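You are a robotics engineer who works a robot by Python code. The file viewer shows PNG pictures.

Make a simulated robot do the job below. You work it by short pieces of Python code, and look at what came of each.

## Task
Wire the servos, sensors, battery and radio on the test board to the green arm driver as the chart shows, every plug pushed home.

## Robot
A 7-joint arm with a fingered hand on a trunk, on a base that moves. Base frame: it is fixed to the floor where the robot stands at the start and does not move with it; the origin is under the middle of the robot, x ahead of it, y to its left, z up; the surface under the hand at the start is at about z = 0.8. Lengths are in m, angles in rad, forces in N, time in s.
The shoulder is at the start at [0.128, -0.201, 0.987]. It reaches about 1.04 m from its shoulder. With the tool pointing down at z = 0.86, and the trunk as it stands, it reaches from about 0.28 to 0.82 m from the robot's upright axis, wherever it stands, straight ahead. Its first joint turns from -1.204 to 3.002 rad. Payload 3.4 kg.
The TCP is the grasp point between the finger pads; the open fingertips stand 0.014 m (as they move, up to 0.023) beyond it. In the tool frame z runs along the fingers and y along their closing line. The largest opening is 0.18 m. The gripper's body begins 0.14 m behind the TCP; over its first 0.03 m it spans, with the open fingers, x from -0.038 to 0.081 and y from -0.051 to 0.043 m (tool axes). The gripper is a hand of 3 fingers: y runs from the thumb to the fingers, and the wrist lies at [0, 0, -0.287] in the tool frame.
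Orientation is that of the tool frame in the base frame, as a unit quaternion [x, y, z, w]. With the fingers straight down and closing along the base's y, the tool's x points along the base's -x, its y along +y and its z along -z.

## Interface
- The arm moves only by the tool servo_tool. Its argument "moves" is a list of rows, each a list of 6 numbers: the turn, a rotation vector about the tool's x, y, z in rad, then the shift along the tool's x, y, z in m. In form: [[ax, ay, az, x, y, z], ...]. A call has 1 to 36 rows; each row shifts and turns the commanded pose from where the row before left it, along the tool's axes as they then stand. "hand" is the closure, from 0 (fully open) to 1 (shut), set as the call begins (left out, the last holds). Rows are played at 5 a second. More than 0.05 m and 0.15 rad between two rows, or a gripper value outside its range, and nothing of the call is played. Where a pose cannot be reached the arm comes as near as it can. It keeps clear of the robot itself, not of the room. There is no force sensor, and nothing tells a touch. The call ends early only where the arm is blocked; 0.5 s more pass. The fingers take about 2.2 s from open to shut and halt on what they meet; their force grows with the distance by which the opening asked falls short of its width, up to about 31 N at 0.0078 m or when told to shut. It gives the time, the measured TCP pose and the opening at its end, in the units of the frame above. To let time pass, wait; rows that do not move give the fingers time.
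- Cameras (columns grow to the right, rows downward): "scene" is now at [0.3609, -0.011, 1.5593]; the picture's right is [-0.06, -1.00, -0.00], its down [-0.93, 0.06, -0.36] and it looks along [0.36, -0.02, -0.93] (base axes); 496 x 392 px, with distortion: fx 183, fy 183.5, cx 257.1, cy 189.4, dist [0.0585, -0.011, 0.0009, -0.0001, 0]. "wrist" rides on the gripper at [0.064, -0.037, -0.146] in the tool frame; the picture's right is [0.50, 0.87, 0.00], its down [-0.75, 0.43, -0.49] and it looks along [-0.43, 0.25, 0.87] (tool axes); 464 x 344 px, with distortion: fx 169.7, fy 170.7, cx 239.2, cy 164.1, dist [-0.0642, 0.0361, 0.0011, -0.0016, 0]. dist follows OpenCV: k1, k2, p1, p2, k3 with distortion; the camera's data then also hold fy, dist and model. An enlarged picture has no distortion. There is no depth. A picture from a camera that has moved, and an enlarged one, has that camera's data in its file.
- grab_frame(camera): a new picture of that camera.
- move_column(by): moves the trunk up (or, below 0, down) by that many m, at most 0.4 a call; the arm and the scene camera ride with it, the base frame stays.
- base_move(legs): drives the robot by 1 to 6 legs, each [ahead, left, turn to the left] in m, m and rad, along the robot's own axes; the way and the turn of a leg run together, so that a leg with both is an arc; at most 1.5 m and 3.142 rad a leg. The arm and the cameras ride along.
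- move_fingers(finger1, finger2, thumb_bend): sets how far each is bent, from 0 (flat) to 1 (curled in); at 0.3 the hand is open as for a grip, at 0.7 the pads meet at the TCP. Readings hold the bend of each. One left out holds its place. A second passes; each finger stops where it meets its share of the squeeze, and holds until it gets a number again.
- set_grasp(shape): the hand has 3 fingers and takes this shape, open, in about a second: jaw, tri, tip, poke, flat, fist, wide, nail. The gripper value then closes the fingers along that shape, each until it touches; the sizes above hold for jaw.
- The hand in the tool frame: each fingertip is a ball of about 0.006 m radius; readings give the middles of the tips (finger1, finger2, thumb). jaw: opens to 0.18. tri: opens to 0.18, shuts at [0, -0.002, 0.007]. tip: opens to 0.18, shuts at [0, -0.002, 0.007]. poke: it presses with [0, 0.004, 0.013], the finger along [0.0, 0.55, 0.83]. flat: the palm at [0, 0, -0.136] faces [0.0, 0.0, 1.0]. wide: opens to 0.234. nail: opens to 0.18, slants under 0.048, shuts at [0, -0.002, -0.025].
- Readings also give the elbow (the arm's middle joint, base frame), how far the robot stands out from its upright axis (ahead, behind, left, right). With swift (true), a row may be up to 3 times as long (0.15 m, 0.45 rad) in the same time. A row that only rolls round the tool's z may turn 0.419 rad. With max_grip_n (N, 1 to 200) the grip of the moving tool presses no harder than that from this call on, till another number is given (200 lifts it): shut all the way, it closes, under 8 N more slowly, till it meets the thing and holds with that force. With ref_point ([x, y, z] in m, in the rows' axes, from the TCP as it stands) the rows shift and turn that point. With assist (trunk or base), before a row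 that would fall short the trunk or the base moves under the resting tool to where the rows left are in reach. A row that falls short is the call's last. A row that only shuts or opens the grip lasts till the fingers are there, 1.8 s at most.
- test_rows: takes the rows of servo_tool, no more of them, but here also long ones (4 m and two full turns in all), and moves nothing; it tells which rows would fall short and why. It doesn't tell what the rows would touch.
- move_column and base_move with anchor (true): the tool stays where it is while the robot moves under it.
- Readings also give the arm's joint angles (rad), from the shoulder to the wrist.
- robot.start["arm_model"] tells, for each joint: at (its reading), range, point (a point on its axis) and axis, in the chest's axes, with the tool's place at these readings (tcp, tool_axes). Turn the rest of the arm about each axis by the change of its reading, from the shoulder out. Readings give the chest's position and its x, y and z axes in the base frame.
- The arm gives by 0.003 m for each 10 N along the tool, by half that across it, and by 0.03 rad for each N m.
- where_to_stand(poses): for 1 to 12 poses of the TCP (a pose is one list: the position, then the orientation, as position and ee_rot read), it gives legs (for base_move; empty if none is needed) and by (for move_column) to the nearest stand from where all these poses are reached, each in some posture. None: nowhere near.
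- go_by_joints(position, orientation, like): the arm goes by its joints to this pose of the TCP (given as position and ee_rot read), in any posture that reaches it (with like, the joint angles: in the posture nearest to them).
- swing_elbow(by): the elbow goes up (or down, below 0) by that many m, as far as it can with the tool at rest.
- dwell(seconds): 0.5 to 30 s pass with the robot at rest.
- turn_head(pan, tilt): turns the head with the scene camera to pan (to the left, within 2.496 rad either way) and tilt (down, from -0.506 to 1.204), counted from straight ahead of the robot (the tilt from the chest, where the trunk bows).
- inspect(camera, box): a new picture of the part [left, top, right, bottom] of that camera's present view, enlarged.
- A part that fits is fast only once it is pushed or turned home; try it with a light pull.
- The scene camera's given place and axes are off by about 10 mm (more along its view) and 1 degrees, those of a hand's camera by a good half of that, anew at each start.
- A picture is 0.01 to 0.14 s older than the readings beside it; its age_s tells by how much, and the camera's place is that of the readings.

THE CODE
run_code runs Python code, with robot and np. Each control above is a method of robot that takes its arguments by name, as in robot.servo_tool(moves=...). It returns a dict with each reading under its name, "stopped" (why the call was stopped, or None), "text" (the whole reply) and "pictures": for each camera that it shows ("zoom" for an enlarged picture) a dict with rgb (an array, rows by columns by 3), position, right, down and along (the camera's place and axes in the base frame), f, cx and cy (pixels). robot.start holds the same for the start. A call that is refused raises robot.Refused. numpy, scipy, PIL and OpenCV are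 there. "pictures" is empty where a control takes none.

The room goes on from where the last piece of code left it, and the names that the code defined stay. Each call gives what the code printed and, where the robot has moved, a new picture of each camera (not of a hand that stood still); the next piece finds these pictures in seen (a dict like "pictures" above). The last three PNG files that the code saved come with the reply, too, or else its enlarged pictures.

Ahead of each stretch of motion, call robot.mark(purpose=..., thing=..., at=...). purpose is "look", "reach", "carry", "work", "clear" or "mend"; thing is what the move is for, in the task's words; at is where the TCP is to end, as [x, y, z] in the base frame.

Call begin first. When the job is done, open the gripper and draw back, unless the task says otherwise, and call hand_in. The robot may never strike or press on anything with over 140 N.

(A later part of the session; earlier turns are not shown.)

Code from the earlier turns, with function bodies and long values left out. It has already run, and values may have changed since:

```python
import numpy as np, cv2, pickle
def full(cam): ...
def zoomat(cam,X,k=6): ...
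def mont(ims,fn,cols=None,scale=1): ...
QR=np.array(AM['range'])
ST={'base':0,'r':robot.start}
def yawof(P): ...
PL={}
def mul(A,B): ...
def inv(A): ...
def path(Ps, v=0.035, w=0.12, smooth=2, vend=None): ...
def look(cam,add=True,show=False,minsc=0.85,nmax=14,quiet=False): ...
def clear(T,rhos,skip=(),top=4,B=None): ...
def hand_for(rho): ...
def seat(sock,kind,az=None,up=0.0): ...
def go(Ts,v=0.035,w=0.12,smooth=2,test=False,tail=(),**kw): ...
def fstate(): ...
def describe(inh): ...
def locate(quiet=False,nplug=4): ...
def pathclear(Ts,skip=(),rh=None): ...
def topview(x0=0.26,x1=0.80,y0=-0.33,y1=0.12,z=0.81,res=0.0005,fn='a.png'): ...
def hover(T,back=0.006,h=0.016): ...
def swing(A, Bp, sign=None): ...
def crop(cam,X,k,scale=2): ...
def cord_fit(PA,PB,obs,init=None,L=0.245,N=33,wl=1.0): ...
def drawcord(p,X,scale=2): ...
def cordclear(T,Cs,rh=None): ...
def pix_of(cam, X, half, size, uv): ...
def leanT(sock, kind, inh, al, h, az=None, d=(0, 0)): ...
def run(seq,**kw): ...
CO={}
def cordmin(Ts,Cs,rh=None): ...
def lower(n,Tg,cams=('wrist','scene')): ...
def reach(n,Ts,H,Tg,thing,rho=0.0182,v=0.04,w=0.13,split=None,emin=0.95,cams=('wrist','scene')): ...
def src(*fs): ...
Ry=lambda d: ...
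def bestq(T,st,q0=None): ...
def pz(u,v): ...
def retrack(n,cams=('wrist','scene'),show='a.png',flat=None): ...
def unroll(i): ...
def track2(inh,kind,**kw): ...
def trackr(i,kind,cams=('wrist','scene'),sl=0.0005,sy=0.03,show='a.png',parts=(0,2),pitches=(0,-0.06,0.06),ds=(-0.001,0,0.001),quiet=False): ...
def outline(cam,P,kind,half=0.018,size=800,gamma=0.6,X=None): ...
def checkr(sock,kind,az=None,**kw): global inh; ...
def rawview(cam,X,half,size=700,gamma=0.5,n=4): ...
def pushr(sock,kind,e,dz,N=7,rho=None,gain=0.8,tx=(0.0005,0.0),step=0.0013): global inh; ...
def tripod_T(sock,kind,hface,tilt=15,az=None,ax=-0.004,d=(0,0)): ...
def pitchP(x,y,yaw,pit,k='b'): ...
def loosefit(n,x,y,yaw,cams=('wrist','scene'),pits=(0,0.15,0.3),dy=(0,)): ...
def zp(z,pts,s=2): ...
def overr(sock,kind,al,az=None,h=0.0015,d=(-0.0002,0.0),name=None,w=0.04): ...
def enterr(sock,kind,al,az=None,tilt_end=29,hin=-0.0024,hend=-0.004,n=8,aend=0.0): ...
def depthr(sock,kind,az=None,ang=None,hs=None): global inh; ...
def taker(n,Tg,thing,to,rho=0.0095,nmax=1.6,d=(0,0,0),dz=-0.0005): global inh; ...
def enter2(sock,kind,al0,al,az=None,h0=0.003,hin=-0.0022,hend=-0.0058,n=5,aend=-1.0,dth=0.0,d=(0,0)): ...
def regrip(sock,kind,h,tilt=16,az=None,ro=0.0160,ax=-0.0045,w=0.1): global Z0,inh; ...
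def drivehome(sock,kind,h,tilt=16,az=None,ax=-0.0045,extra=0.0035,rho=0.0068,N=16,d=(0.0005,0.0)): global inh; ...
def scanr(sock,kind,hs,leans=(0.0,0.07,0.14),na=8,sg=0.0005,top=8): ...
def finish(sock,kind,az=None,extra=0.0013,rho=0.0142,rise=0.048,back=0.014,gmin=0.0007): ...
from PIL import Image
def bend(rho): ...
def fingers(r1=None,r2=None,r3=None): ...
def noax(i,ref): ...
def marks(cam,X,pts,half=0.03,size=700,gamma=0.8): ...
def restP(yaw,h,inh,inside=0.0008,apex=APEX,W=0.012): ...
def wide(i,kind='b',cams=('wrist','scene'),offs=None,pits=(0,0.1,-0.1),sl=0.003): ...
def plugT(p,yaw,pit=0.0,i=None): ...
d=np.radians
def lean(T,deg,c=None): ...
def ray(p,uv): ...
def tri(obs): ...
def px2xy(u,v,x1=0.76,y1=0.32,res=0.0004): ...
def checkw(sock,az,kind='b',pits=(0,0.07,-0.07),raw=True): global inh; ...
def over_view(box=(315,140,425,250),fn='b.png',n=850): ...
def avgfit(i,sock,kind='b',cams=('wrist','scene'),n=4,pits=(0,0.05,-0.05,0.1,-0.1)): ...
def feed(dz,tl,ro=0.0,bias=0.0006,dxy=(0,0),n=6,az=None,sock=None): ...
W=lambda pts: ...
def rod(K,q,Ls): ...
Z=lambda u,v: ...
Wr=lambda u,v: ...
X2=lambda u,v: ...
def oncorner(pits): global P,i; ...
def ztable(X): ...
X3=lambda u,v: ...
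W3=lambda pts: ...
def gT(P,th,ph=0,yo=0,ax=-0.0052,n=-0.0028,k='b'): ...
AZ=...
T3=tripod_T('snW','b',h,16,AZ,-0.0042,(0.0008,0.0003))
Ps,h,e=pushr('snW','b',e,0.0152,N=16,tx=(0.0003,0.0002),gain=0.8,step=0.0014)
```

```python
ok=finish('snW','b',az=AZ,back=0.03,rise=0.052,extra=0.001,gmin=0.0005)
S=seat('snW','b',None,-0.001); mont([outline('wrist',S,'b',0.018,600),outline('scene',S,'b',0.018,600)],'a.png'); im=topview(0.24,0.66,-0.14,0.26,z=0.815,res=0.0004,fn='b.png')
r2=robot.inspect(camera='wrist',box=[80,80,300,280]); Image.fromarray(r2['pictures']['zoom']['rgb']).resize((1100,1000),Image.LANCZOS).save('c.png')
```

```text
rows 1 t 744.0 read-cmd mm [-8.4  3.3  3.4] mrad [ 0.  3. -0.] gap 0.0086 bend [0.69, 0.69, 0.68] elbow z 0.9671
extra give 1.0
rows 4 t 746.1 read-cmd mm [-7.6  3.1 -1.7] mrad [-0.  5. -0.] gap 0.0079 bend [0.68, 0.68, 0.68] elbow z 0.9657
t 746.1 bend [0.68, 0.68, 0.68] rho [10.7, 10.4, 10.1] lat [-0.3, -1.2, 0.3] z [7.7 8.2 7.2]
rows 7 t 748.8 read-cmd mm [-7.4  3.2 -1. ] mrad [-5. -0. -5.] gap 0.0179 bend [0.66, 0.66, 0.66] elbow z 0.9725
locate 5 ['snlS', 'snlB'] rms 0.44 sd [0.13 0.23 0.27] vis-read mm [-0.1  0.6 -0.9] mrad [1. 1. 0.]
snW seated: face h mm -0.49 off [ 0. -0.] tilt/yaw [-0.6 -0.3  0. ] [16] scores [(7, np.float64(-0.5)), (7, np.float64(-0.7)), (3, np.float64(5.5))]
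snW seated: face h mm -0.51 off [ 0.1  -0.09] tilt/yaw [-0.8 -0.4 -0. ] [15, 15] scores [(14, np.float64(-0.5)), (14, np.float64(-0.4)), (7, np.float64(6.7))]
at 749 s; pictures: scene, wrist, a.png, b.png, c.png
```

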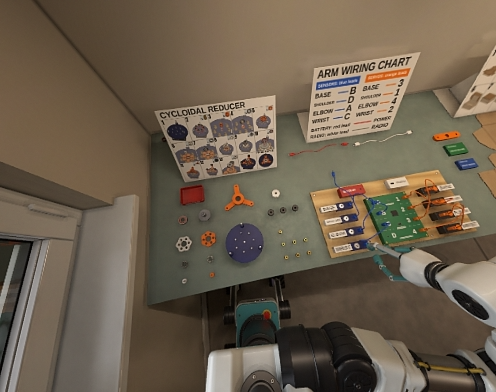

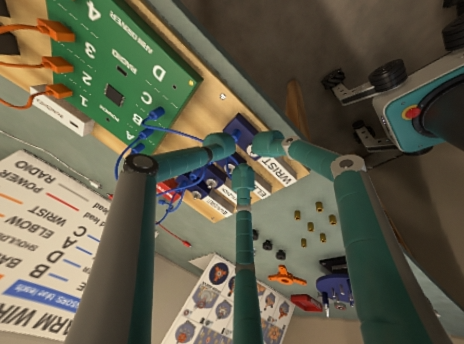

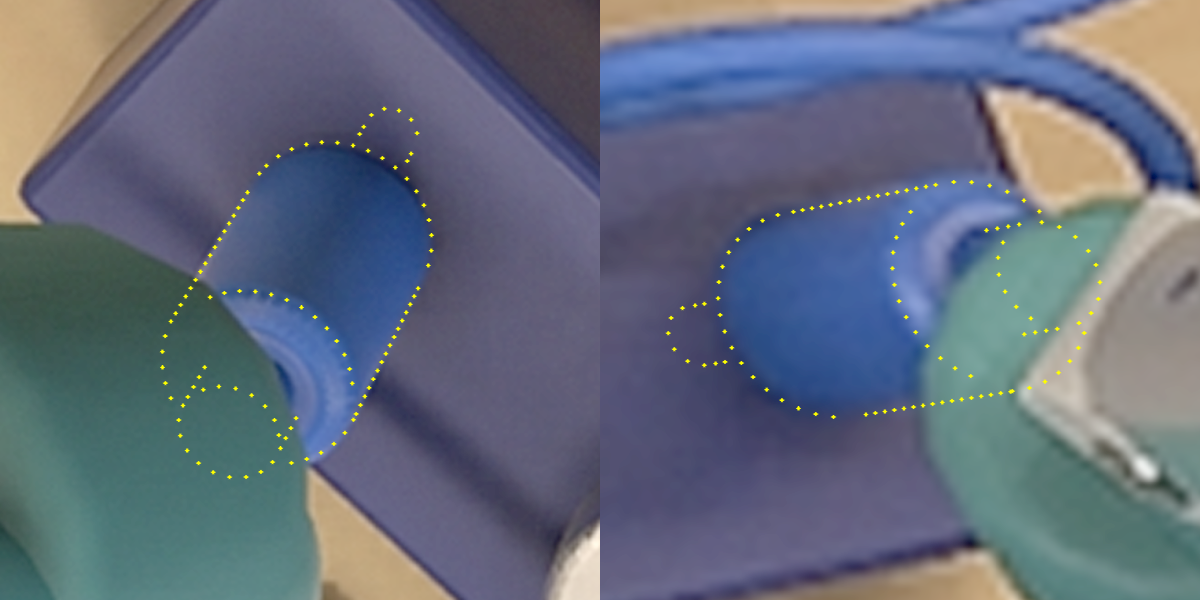

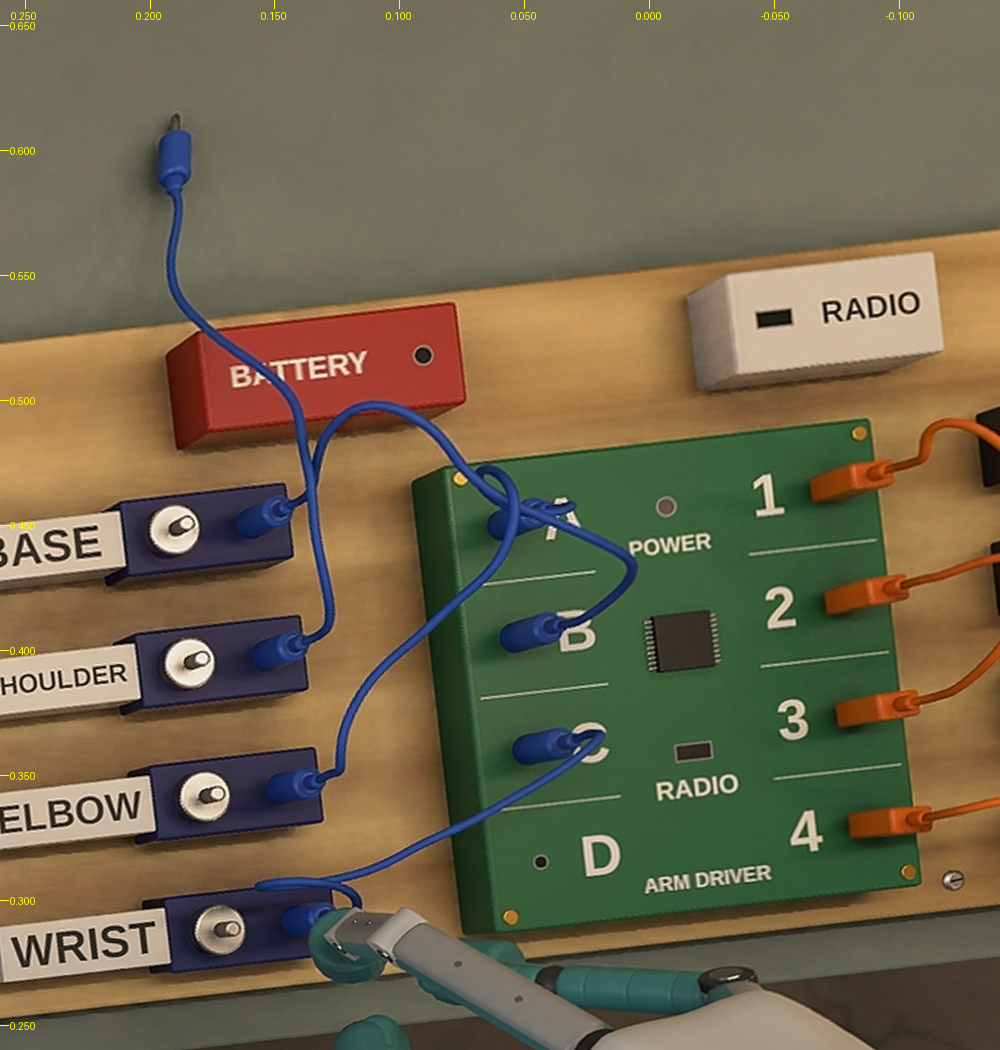

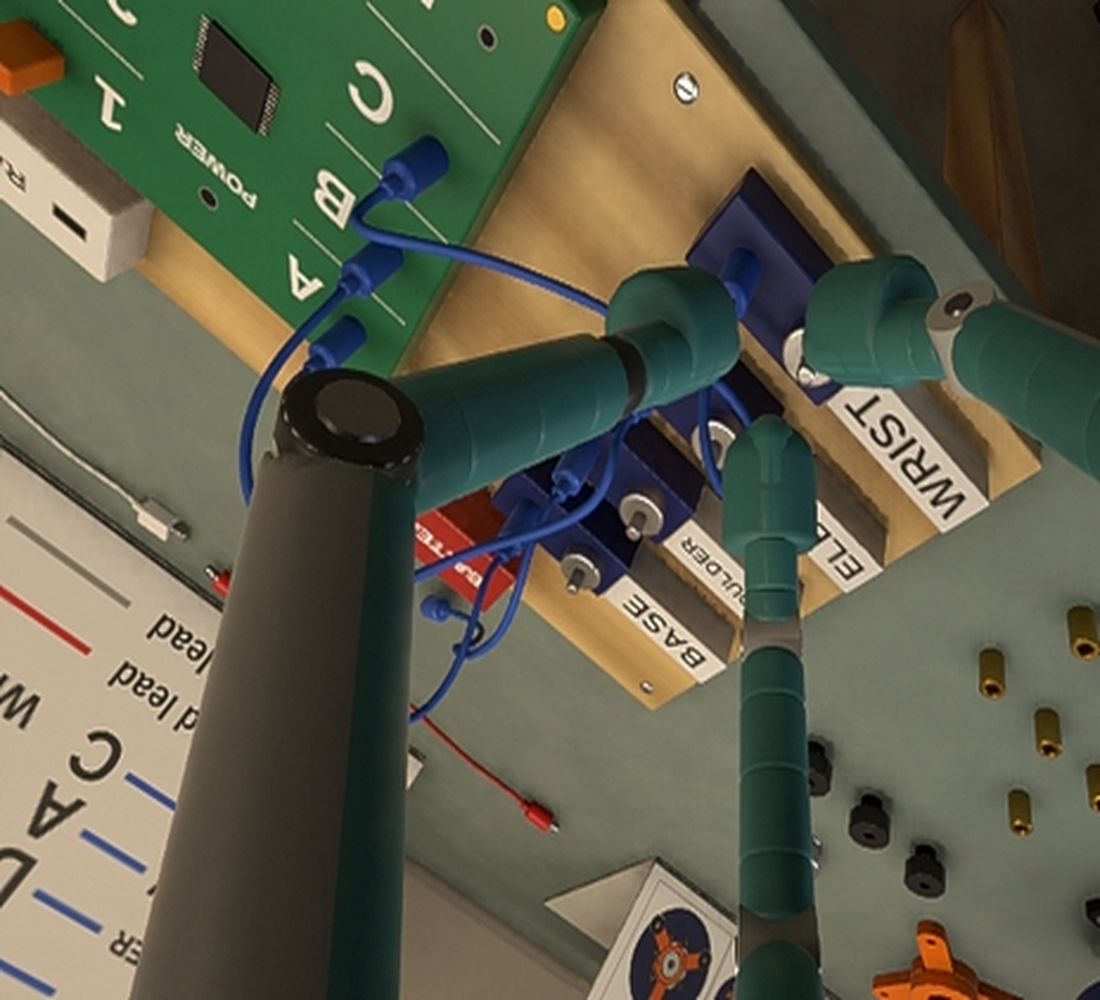

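```python
import time
from PIL import Image
r1=robot.grab_frame(camera='scene'); r2=robot.grab_frame(camera='wrist')
a=Image.fromarray(r1['pictures']['scene']['rgb']).resize((992,784),Image.LANCZOS); a.save('a.png')
b=Image.fromarray(r2['pictures']['wrist']['rgb']).resize((928,688),Image.LANCZOS); b.save('b.png')
print(r1['text'][:1500])
print(ST.keys())
```

```text
taken
dict_keys(['base', 'r', 'cmd', 'err', 'tool', 'V', 'aim', 'chart', 'ims', 'parts', 'score', 'was'])
at 749 s; pictures: a.png, b.png
```

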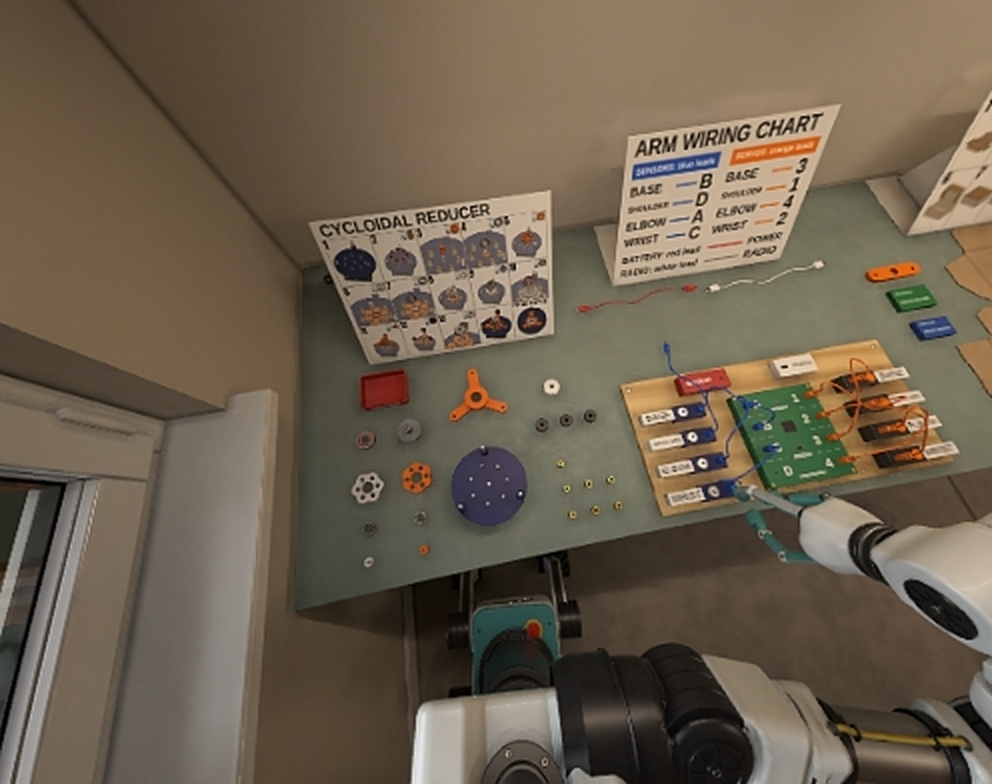

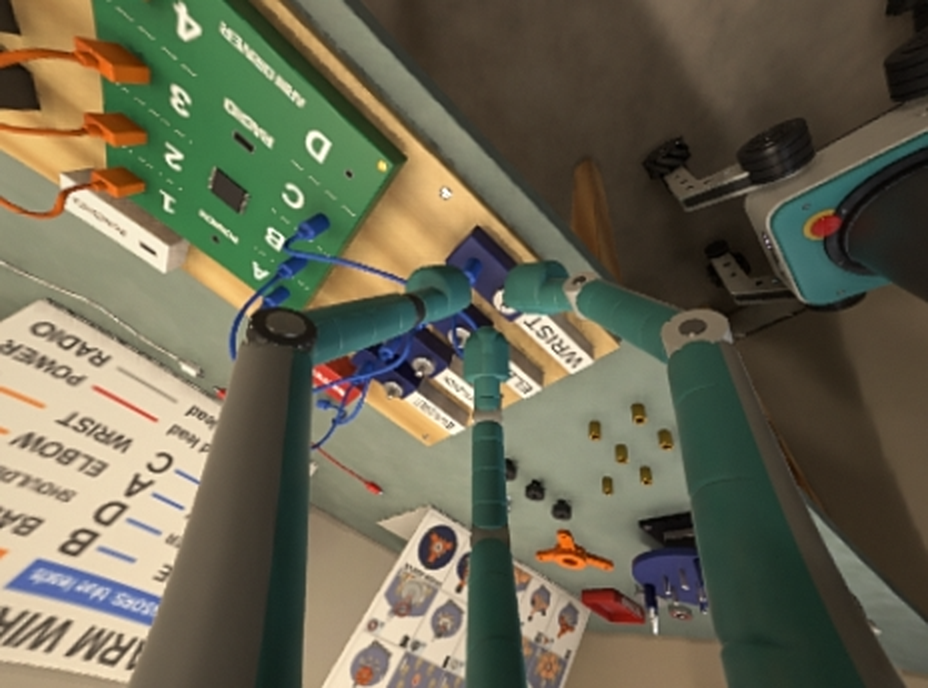

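```python
locate(); look('scene',add=False,quiet=True)
print(ST['tool'][0], ST['r']['arm_joints'] if 'arm_joints' in ST['r'] else list(ST['r'].keys()))
over_view((305,160,405,260),'b.png',1000)
im=topview(x0=0.24,x1=0.84,y0=-0.25,y1=0.40,z=0.81,res=0.0006,fn='c.png')
P=loosefit('b2R',0.599,0.187,-0.18,cams=('scene',),pits=(0.15,0.3,0.4))
```

```text
locate 5 ['snlS', 'snlB'] rms 0.43 sd [0.13 0.23 0.27] vis-read mm [-0.1  0.6 -0.9] mrad [1. 1. 0.]
[0.2609 0.1574 0.9087] ['stopped', 'text', 'clock', 'position', 'ee_rot', 'finger_gap', 'shape', 'bend', 'fingertips', 'joint angles', 'elbow', "joints allow a turn about the tool's z of", 'trunk travel left (down, up)', 'robot x, y, heading', 'stands out', 'chest position', 'chest axes', 'head pan, tilt', 'pictures']
b2R [0.5988 0.1872 0.809 ] yaw -0.185 pitch -18.4 [173] [127, 126, 126]
at 749 s; pictures: b.png, c.png, a.png
```

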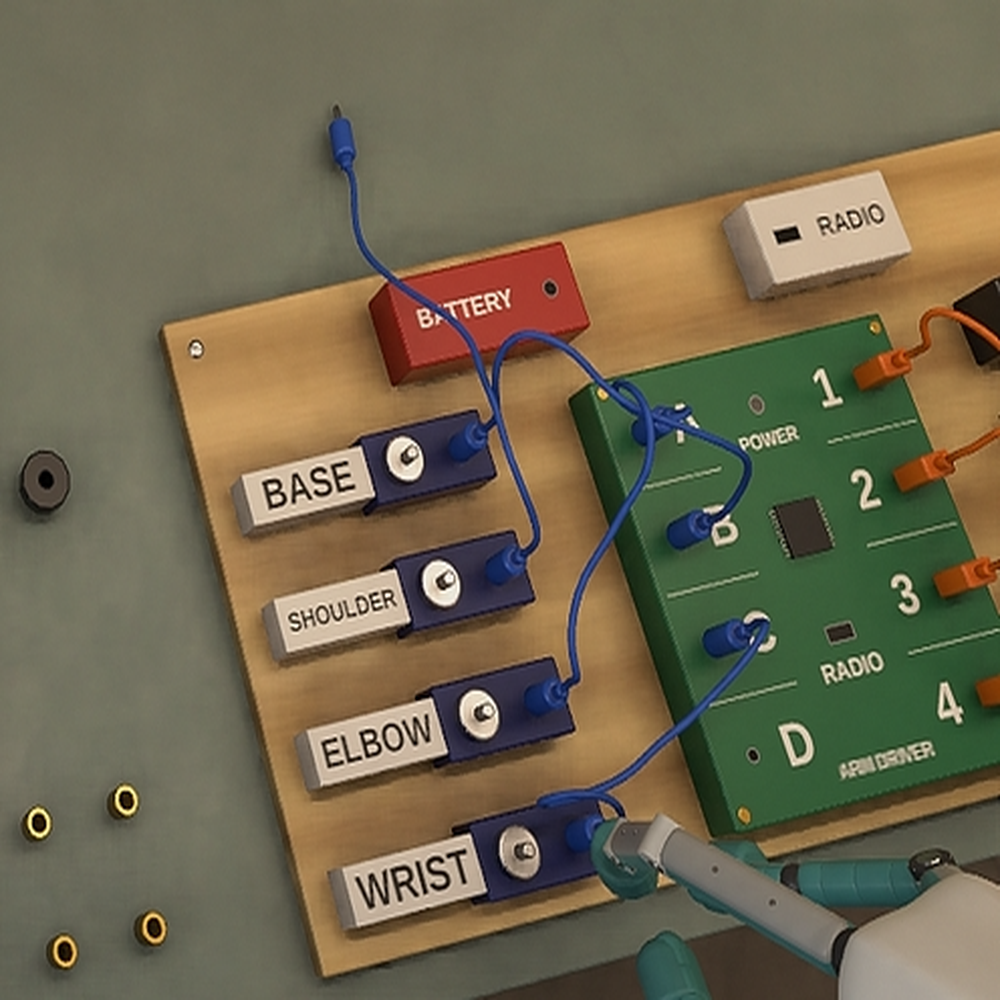

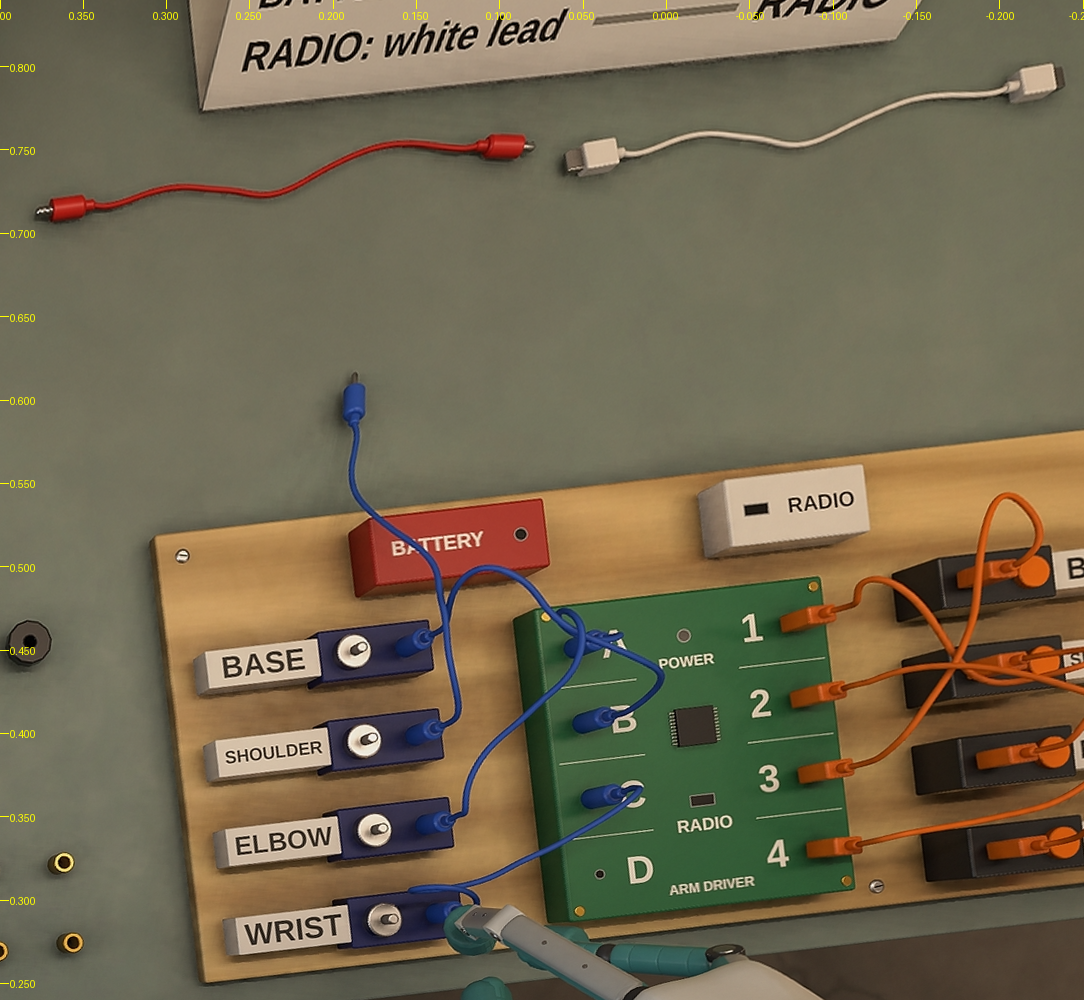

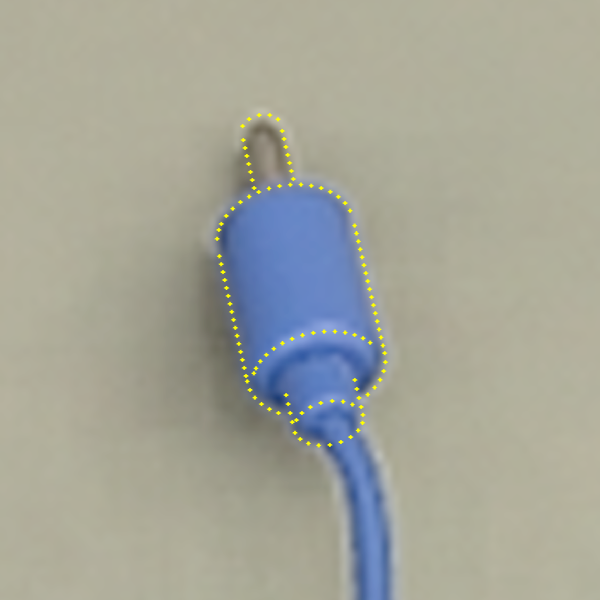

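```python
np.set_printoptions(precision=4,suppress=True,linewidth=170)
for k in ('b1','b2','b3'): print(k, CO[k][::4].round(3).tolist())
pw=full('wrist'); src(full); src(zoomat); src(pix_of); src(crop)
print(ST['r']['joint angles'], ST['r']['chest position'], ST['r']['trunk travel left (down, up)'], ST['r']['head pan, tilt'])
ps=zoomat('scene',np.array([0.40,0.13,0.87]),4)
print(ps['rgb'].shape)
im=drawcord(ps,np.concatenate([CO[k] for k in('b1','b2','b3')]),2); Image.fromarray(im).save('a.png')
im=drawcord(pw,np.concatenate([CO[k] for k in('b1','b2','b3')]),2); Image.fromarray(im).save('b.png')
```

```text
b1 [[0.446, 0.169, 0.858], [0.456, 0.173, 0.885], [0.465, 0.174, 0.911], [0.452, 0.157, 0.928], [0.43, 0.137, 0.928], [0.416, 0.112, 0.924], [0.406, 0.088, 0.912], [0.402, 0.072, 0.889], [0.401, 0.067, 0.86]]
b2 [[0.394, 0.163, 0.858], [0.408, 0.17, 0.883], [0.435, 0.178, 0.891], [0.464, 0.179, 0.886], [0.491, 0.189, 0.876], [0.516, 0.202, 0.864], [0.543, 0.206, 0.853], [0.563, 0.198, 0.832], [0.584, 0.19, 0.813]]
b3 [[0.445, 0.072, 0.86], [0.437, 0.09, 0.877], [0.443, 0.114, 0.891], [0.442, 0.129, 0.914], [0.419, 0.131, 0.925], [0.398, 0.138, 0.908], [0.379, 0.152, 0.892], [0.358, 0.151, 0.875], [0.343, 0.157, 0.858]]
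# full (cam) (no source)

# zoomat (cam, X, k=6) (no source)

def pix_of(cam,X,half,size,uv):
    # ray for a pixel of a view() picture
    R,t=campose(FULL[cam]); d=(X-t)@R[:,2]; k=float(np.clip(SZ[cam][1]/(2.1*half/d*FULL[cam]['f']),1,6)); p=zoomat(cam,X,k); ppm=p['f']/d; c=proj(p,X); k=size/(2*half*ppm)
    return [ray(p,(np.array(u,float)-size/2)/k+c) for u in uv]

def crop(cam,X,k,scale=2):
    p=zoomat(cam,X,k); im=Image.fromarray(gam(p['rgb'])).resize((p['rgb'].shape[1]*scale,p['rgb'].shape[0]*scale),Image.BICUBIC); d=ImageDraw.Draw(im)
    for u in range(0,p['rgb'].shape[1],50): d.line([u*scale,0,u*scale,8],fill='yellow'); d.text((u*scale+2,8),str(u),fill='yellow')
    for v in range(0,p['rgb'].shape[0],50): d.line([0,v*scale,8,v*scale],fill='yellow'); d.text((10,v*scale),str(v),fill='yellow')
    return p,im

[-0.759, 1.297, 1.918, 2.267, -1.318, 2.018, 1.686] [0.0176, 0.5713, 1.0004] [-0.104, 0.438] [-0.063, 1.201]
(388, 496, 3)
at 749 s; pictures: a.png, b.png
```

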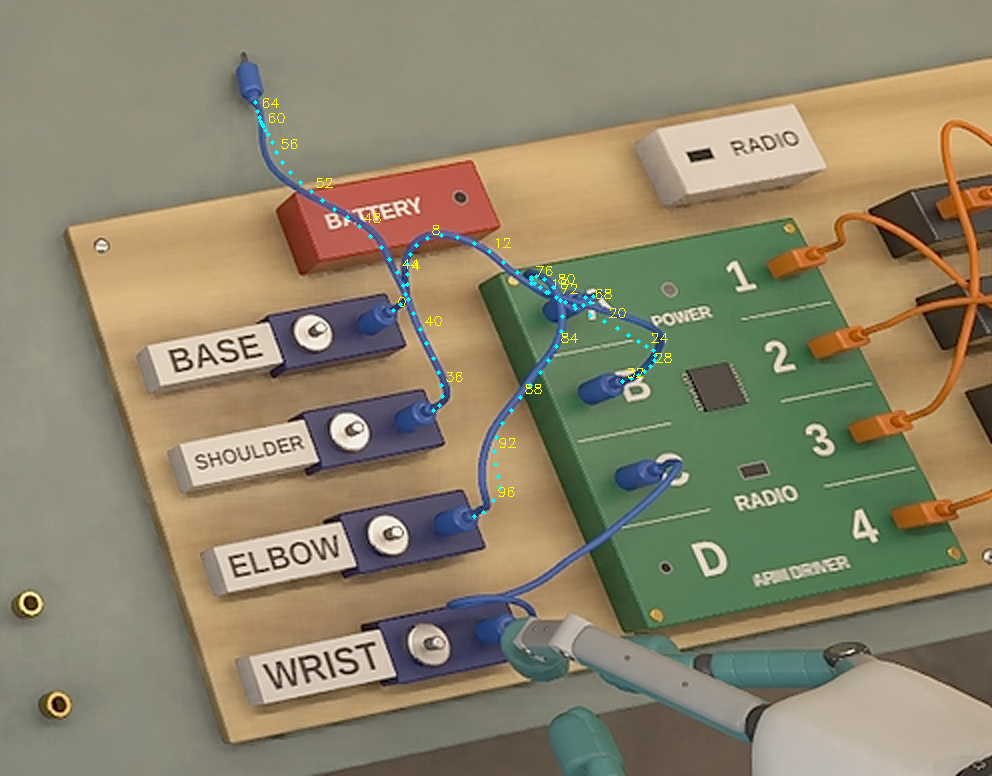

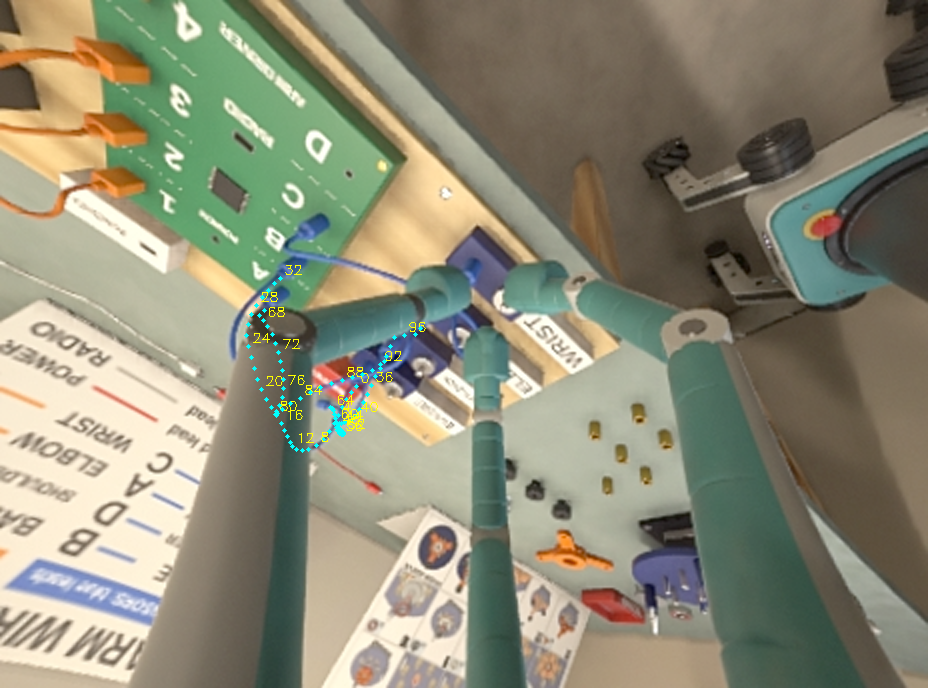

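```python
pz_,imz=crop('wrist',np.array([0.31,0.13,0.87]),2.5,2); imz.save('b.png')
uvS=np.array([(678,465),(670,485),(640,515),(600,547),(560,573),(520,595),(480,598),(452,604),(510,600),(528,607)])/2-0.25
uvW=np.array([(288,248),(300,256),(340,262),(380,275),(405,283)])/2-0.25
PA=seat('dC','b'); PB=seat('snW','b')
X=cord_fit(PA,PB,[(ps,uvS),(pw,uvW)],init=[(0.35,0.08,0.885),(0.32,0.13,0.87),(0.305,0.17,0.87),(0.30,0.19,0.89),(0.30,0.165,0.895)],wl=0.3)
print(X[::2].round(3).tolist(), np.linalg.norm(np.diff(X,axis=0),axis=1).sum())
Image.fromarray(drawcord(ps,X,2)).save('a.png'); Image.fromarray(drawcord(pz_,X,2)).save('c.png')
```

```text
[[0.357, 0.062, 0.86], [0.356, 0.064, 0.875], [0.348, 0.074, 0.88], [0.338, 0.085, 0.878], [0.33, 0.097, 0.874], [0.323, 0.11, 0.872], [0.316, 0.122, 0.87], [0.311, 0.136, 0.868], [0.307, 0.15, 0.866], [0.305, 0.165, 0.866], [0.303, 0.179, 0.869], [0.302, 0.19, 0.878], [0.301, 0.183, 0.891], [0.301, 0.169, 0.895], [0.297, 0.16, 0.885], [0.293, 0.154, 0.873], [0.291, 0.151, 0.858]] 0.23516850970633302
at 749 s; pictures: b.png, a.png, c.png
```

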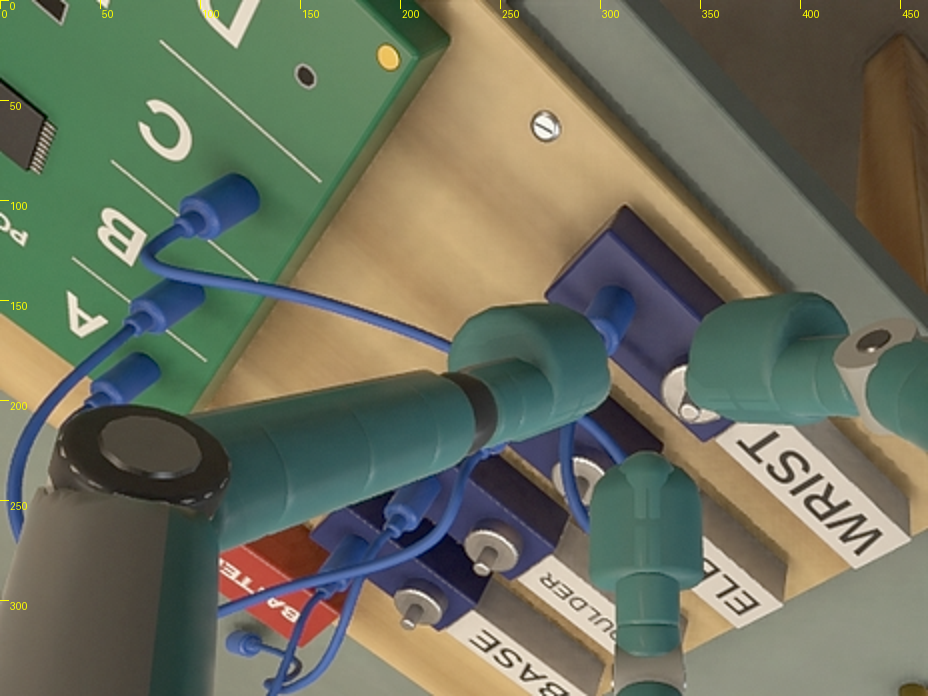

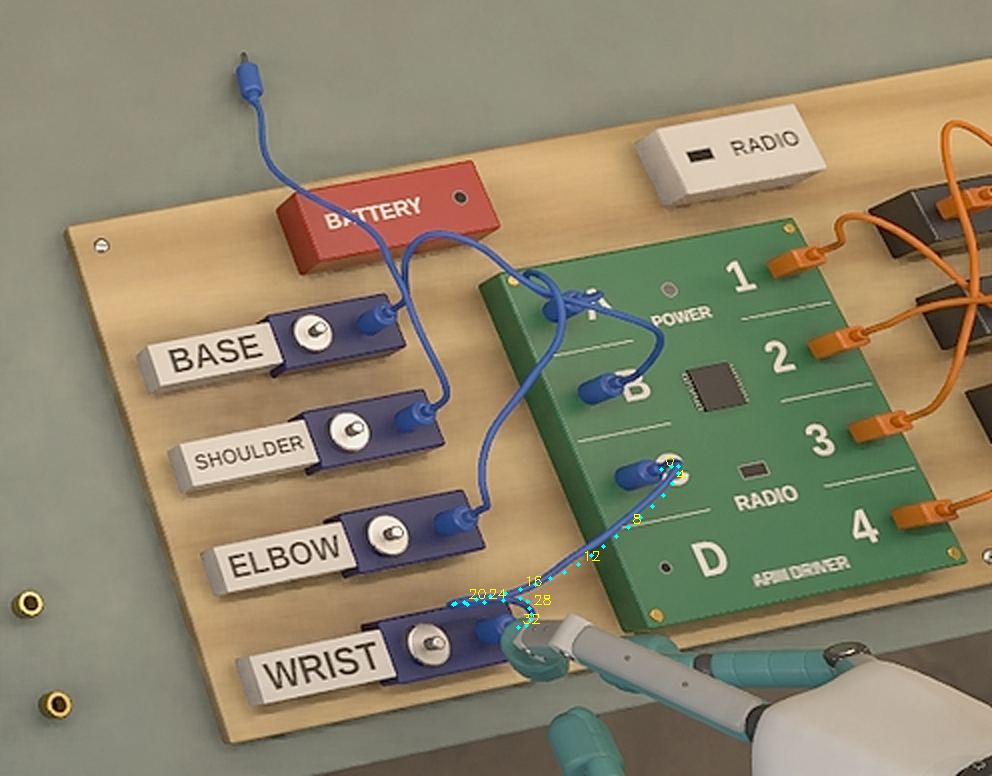

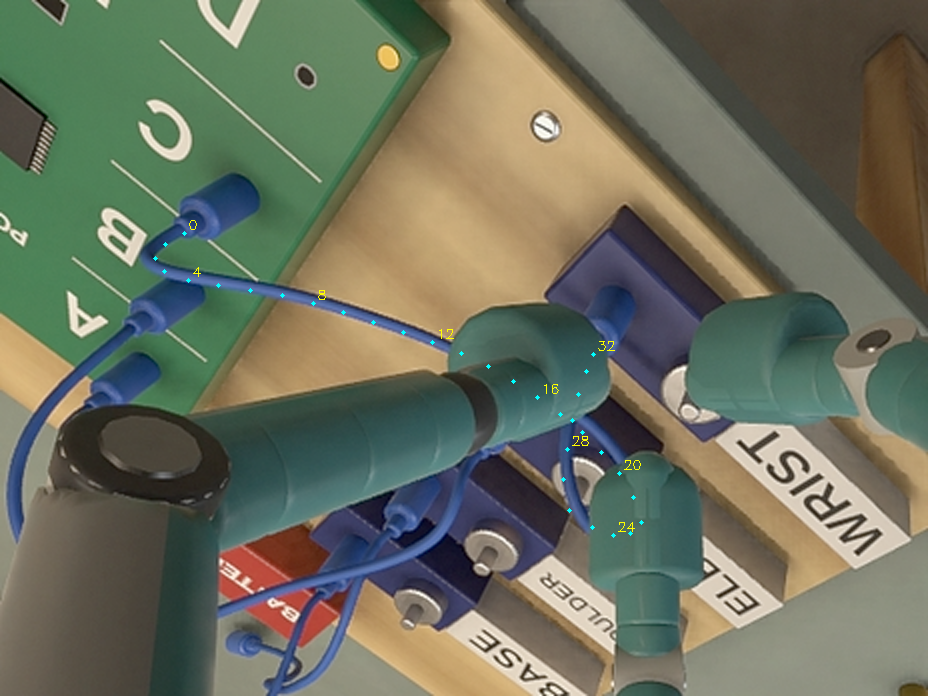

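```python
CO['b4']=X
# refresh b1,b2 with new observations
uv2=np.array([(447,390),(435,355),(415,315),(398,270),(378,238),(345,215),(310,195),(275,172),(262,140),(260,115)])/2-0.25
Cs=list(CO.values())
P=PL['b2R']; r=ST['r']; cur=tuple(r['robot x, y, heading']); ch=(np.array(r['chest position']),np.array(r['chest axes']).T); print(cur, QR.T)
q0=np.array(r['joint angles'])
for ph,yo in [(0,0),(15,0),(-15,0),(0,10),(0,-10),(10,8),(-10,-8)]:
    Tg=gT(P,43,ph,yo,ax=-0.0052,n=-0.003); b=bestq(Tg,cur,[-0.4,1.5,1.3,1.6,-1.2,1.2,-1.5])
    print(ph,yo,'tilt',np.degrees(np.arccos(-Tg[1][2,2])).round(0),clear(Tg,[0.0165]*3,top=3),cordclear(Tg,Cs,[0.0165]*3),round(b[0],2),b[1].round(2),b[2].round(2))
inh0=mul(inv(gT(P,38,0,0,ax=-0.0047,n=-0.0015)),P)
for az in (-40,-25,-10,0,10,25,40):
    Bp=leanT('dD','b',inh0,d(4),0.002,d(az)); b=bestq(Bp,cur,q0); T3=tripod_T('dD','b',0,16,d(az))
    print(az,'tilt',np.degrees(np.arccos(-Bp[1][2,2])).round(0),clear(Bp,[0.0105]*3,top=2),cordclear(Bp,Cs,[0.0105]*3),cordclear(T3,Cs,[0.016]*3),round(b[0],2),b[1].round(2),b[2].round(2))
```

```text
(-0.0897, 0.5705, 0.004) [[-1.1519 -0.4014 -2.5656  0.0349 -2.8623 -2.0071 -3.002 ]
 [ 2.9671  2.5656  2.5656  2.5133  2.8623  2.0071  3.002 ]]
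0 0 tilt 29.0 [(1.2, 'table', 'f2.0'), (2.1, 'b2R', 'f1.0'), (13.0, 'battery', 'f2.24')] (np.float64(10.1), 'f2.2', np.float64(159.75)) 0.62 [-0.53  1.89  0.99  1.79 -1.68  1.22 -1.37] [0.16 0.02 1.07]
15 0 tilt 31.0 [(-2.2, 'table', 'f2.0'), (-0.1, 'battery', 'f2.26'), (1.1, 'b2R', 'f2.0')] (np.float64(8.2), 'palm', np.float64(105.0)) 0.62 [-0.53  1.78  0.98  1.76 -1.54  1.09 -1.38] [0.13 0.   1.05]
-15 0 tilt 31.0 [(-2.2, 'table', 'th.0'), (1.1, 'b2R', 'th.0'), (23.9, 'battery', 'f2.22')] (np.float64(10.2), 'f2.2', np.float64(159.75)) 0.55 [-0.54  2.01  0.99  1.83 -1.81  1.33 -1.37] [0.19 0.04 1.1 ]
0 10 tilt 29.0 [(1.2, 'table', 'f2.0'), (1.9, 'b2R', 'th.0'), (16.8, 'battery', 'f2.27')] (np.float64(8.5), 'th.2', np.float64(159.75)) 0.63 [-0.52  1.85  0.98  1.76 -1.61  1.16 -1.62] [0.15 0.01 1.06]
0 -10 tilt 29.0 [(1.2, 'table', 'f2.0'), (1.9, 'b2R', 'f2.0'), (10.4, 'battery', 'f2.23')] (np.float64(8.1), 'f2.2', np.float64(159.75)) 0.61 [-0.54  1.95  1.    1.8  -1.73  1.28 -1.14] [0.18 0.03 1.08]
10 8 tilt 30.0 [(-1.1, 'table', 'f2.0'), (1.9, 'b2R', 'f2.0'), (6.9, 'battery', 'f2.28')] (np.float64(9.0), 'th.2', np.float64(159.75)) 0.63 [-0.53  1.8   0.97  1.73 -1.5   1.1  -1.59] [0.13 0.01 1.05]
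-10 -8 tilt 30.0 [(-1.1, 'table', 'th.0'), (1.9, 'b2R', 'th.0'), (18.6, 'battery', 'f2.22')] (np.float64(8.6), 'f2.2', np.float64(159.75)) 0.54 [-0.55  2.03  0.99  1.8  -1.78  1.35 -1.2 ] [0.2  0.04 1.1 ]
-40 tilt 34.0 [(12.6, 'driver', 'f1.47'), (19.0, 'cab_dC', 'f2.47')] (np.float64(4.3), 'f2.50', np.float64(229.75)) (np.float64(-1.4), 'f2.12', np.float64(228.75)) 0.15 [-0.7   1.12  1.72  2.36 -1.81  1.82  1.94] [-0.09  0.01  0.93]
-25 tilt 34.0 [(12.6, 'driver', 'f1.47'), (23.3, 'cab_dC', 'f2.47')] (np.float64(7.1), 'f2.49', np.float64(230.25)) (np.float64(-0.7), 'f2.50', np.float64(229.75)) 0.21 [-0.66  1.02  1.71  2.3  -1.72  1.71  1.57] [-0.12  0.03  0.91]
-10 tilt 34.0 [(12.6, 'driver', 'f1.47'), (28.0, 'cab_dC', 'f2.47')] (np.float64(10.7), 'f2.49', np.float64(230.75)) (np.float64(-0.2), 'f2.50', np.float64(230.75)) 0.3 [-0.64  0.95  1.68  2.21 -1.61  1.65  1.21] [-0.13  0.04  0.89]
0 tilt 34.0 [(12.6, 'driver', 'f1.47'), (30.1, 'in_dC', 'f2.0')] (np.float64(13.4), 'f2.48', np.float64(231.0)) (np.float64(1.8), 'f2.50', np.float64(231.25)) 0.37 [-0.62  0.94  1.66  2.14 -1.53  1.64  0.99] [-0.13  0.04  0.88]
10 tilt 34.0 [(12.6, 'driver', 'f1.47'), (30.6, 'in_dC', 'th.0')] (np.float64(16.2), 'f2.47', np.float64(231.0)) (np.float64(5.0), 'f2.50', np.float64(231.75)) 0.36 [-0.62  0.95  1.63  2.05 -1.45  1.64  0.77] [-0.13  0.04  0.88]
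25 tilt 34.0 [(12.6, 'driver', 'f1.47'), (27.4, 'cab_dC', 'th.47')] (np.float64(20.6), 'f2.47', np.float64(231.25)) (np.float64(11.2), 'f2.50', np.float64(232.25)) 0.32 [-0.62  0.99  1.59  1.92 -1.35  1.68  0.47] [-0.12  0.04  0.89]
40 tilt 34.0 [(12.6, 'driver', 'f1.47'), (22.6, 'cab_dC', 'th.47')] (np.float64(24.6), 'th.47', np.float64(226.5)) (np.float64(15.9), 'th.48', np.float64(224.5)) 0.26 [-0.62  1.05  1.54  1.79 -1.26  1.75  0.19] [-0.1   0.02  0.9 ]
at 749 s; pictures: none, as the robot has not moved
```

```python
Tg=gT(P,43,0,0,ax=-0.0052,n=-0.003); H=hover(Tg,0.004,0.016); A=ST['tool']
f,an,ro=swing(A,H,-1); print(np.degrees([an,ro]))
Ts=[(np.array([0.272,0.152,0.945]),Ry(8)@f(0.1,0.03)),(np.array([0.33,0.16,0.985]),Ry(12)@f(0.3,0.25)),(np.array([0.44,0.18,0.995]),Ry(6)@f(0.6,0.6)),(np.array([0.545,0.192,0.945]),f(0.9,0.92)),(H[0]+[-0.004,0.001,0.04],H[1]),H]
print(cordmin(Ts,Cs,[0.0165]*3), pathclear(Ts,rh=[0.0165]*3)); print(go(Ts,v=0.04,w=0.13,test=True)); print(len(path([A]+Ts,0.04,0.13)))
```

```text
[  12.6036 -180.0934]
(10.1, 'f2.0', 40) (((4.6, 'b2R', 'th.0'), 53), 54)
every row is in reach
28
at 749 s; pictures: scene, wrist
```

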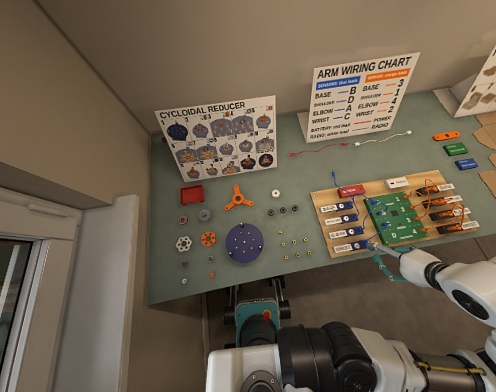

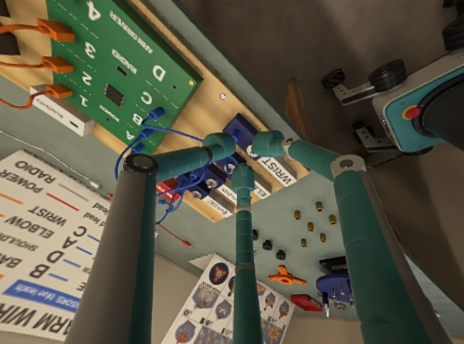

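```python
reach('b2R',Ts,H,Tg,'free plug of the SHOULDER sensor lead',rho=0.0165)
print(ST['r']['joint angles'],ST['r']['elbow'])
P=loosefit('b2R',PL['b2R'][0][0],PL['b2R'][0][1],yawof(PL['b2R']),pits=(0.2,0.32,0.42))
```

```text
rows 28 t 755.0 read-cmd mm [-6.5  2.4 -3.3] mrad [-8.  5. -3.] gap 0.0212 bend [0.65, 0.65, 0.65] elbow z 1.0359
locate 0 ['batT', 'snlB', 'ch2', 'ch3', 'radT', 'b2R'] rms 0.67 sd [0.25 0.13 0.14] vis-read mm [ 0.   0.8 -0.9] mrad [ 2. -1. -1.]
tool-aim mm [ 1.04 -0.65 -2.25] mrad [-11.   5.  -4.]
t 755.0 bend [0.65, 0.65, 0.65] rho [16.9, 17.2, 16.8] lat [-0.7, -1.4, -0.2] z [7.2 6.9 7.1]
b2R moved [ 0.1  0.  -0.5] yaw -0.204 pitch -20.0 roll -0.0 [141, 114] 199
tips in plug mm [[2.9, 0.4, 26.7], [-13.2, -16.4, 9.0], [-14.2, 13.6, 7.5]]
[-0.853, 1.85, 1.463, 1.815, -1.761, 1.4, -1.379] [0.1645, 0.0142, 1.0359]
b2R [0.5985 0.1882 0.8105] yaw -0.23 pitch -22.8 [142, 104] [202, 192, 187]
at 755 s; pictures: scene, wrist, a.png
```

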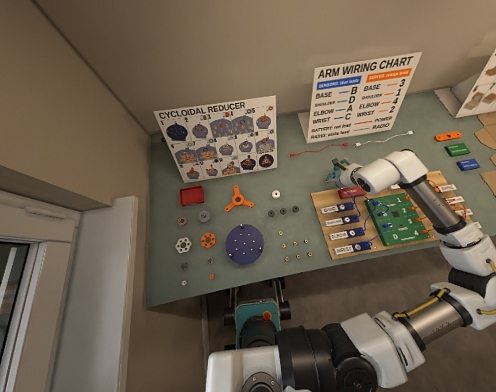

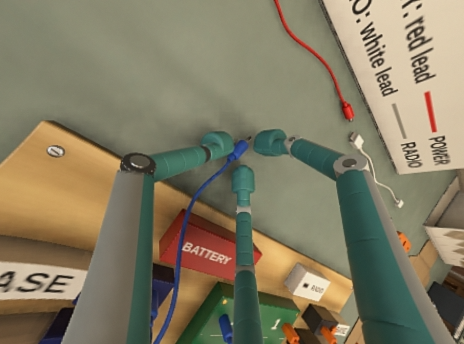

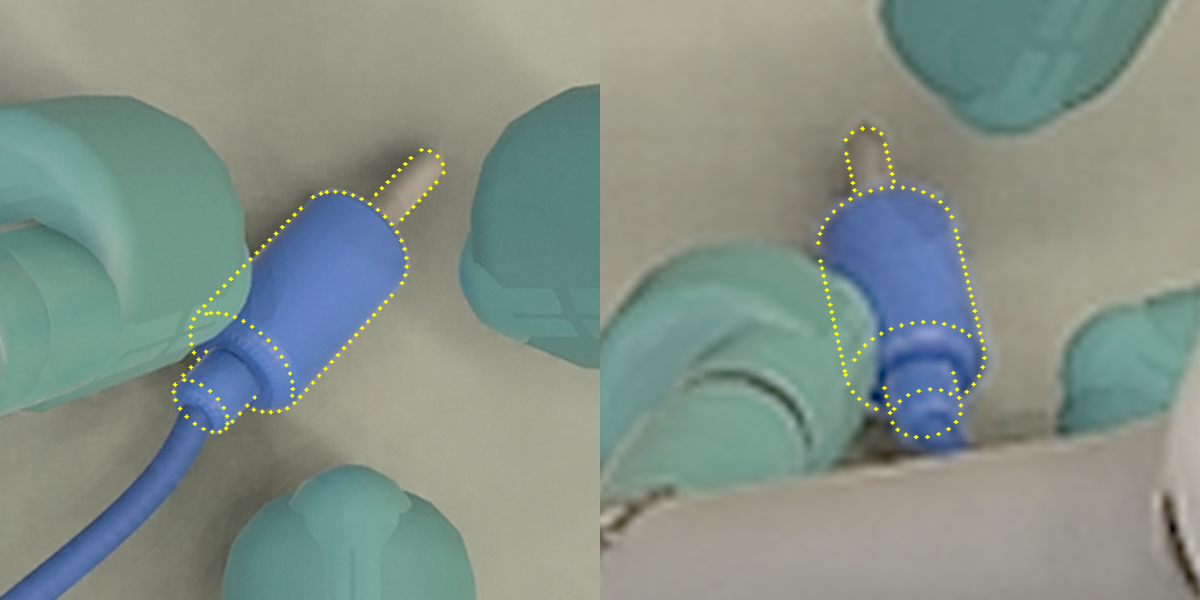

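```python
Tg=gT(P,43,0,0,ax=-0.0056,n=-0.0034); print(clear(Tg,[0.0165]*3,top=3))
q=lower('b2R',Tg); mont([outline(c,PL['b2R'],'b',0.024,600) for c in ('wrist','scene')],'a.png')
```

```text
[(1.7, 'b2R', 'f1.0'), (3.0, 'table', 'f2.0'), (17.9, 'battery', 'f2.23')]
rows 4 t 756.2 read-cmd mm [-7.3  2.3 -3.5] mrad [-6.  2. -8.] gap 0.0212 bend [0.65, 0.65, 0.65] elbow z 1.0385
locate 2 ['batT', 'snlB', 'ch2', 'ch3', 'radT', 'b2R'] rms 0.29 sd [0.19 0.1  0.1 ] vis-read mm [ 0.4  0.5 -0.7] mrad [-1.  2.  1.]
tool-aim mm [-0.38 -0.41 -0.01] mrad [-1. -1. -3.]
t 756.2 bend [0.65, 0.65, 0.65] rho [16.9, 17.2, 16.8] lat [-0.7, -1.4, -0.2] z [7.2 6.9 7.1]
b2R moved [ 0.4 -0.7 -1.4] yaw -0.22 pitch -22.0 roll -0.0 [135, 60] 166
tips in plug mm [[9.5, 0.7, 14.5], [-7.7, -15.4, -2.9], [-8.0, 14.6, -3.8]]
tips over table [18.8  9.1  8.4]
at 756 s; pictures: scene, wrist, a.png
```

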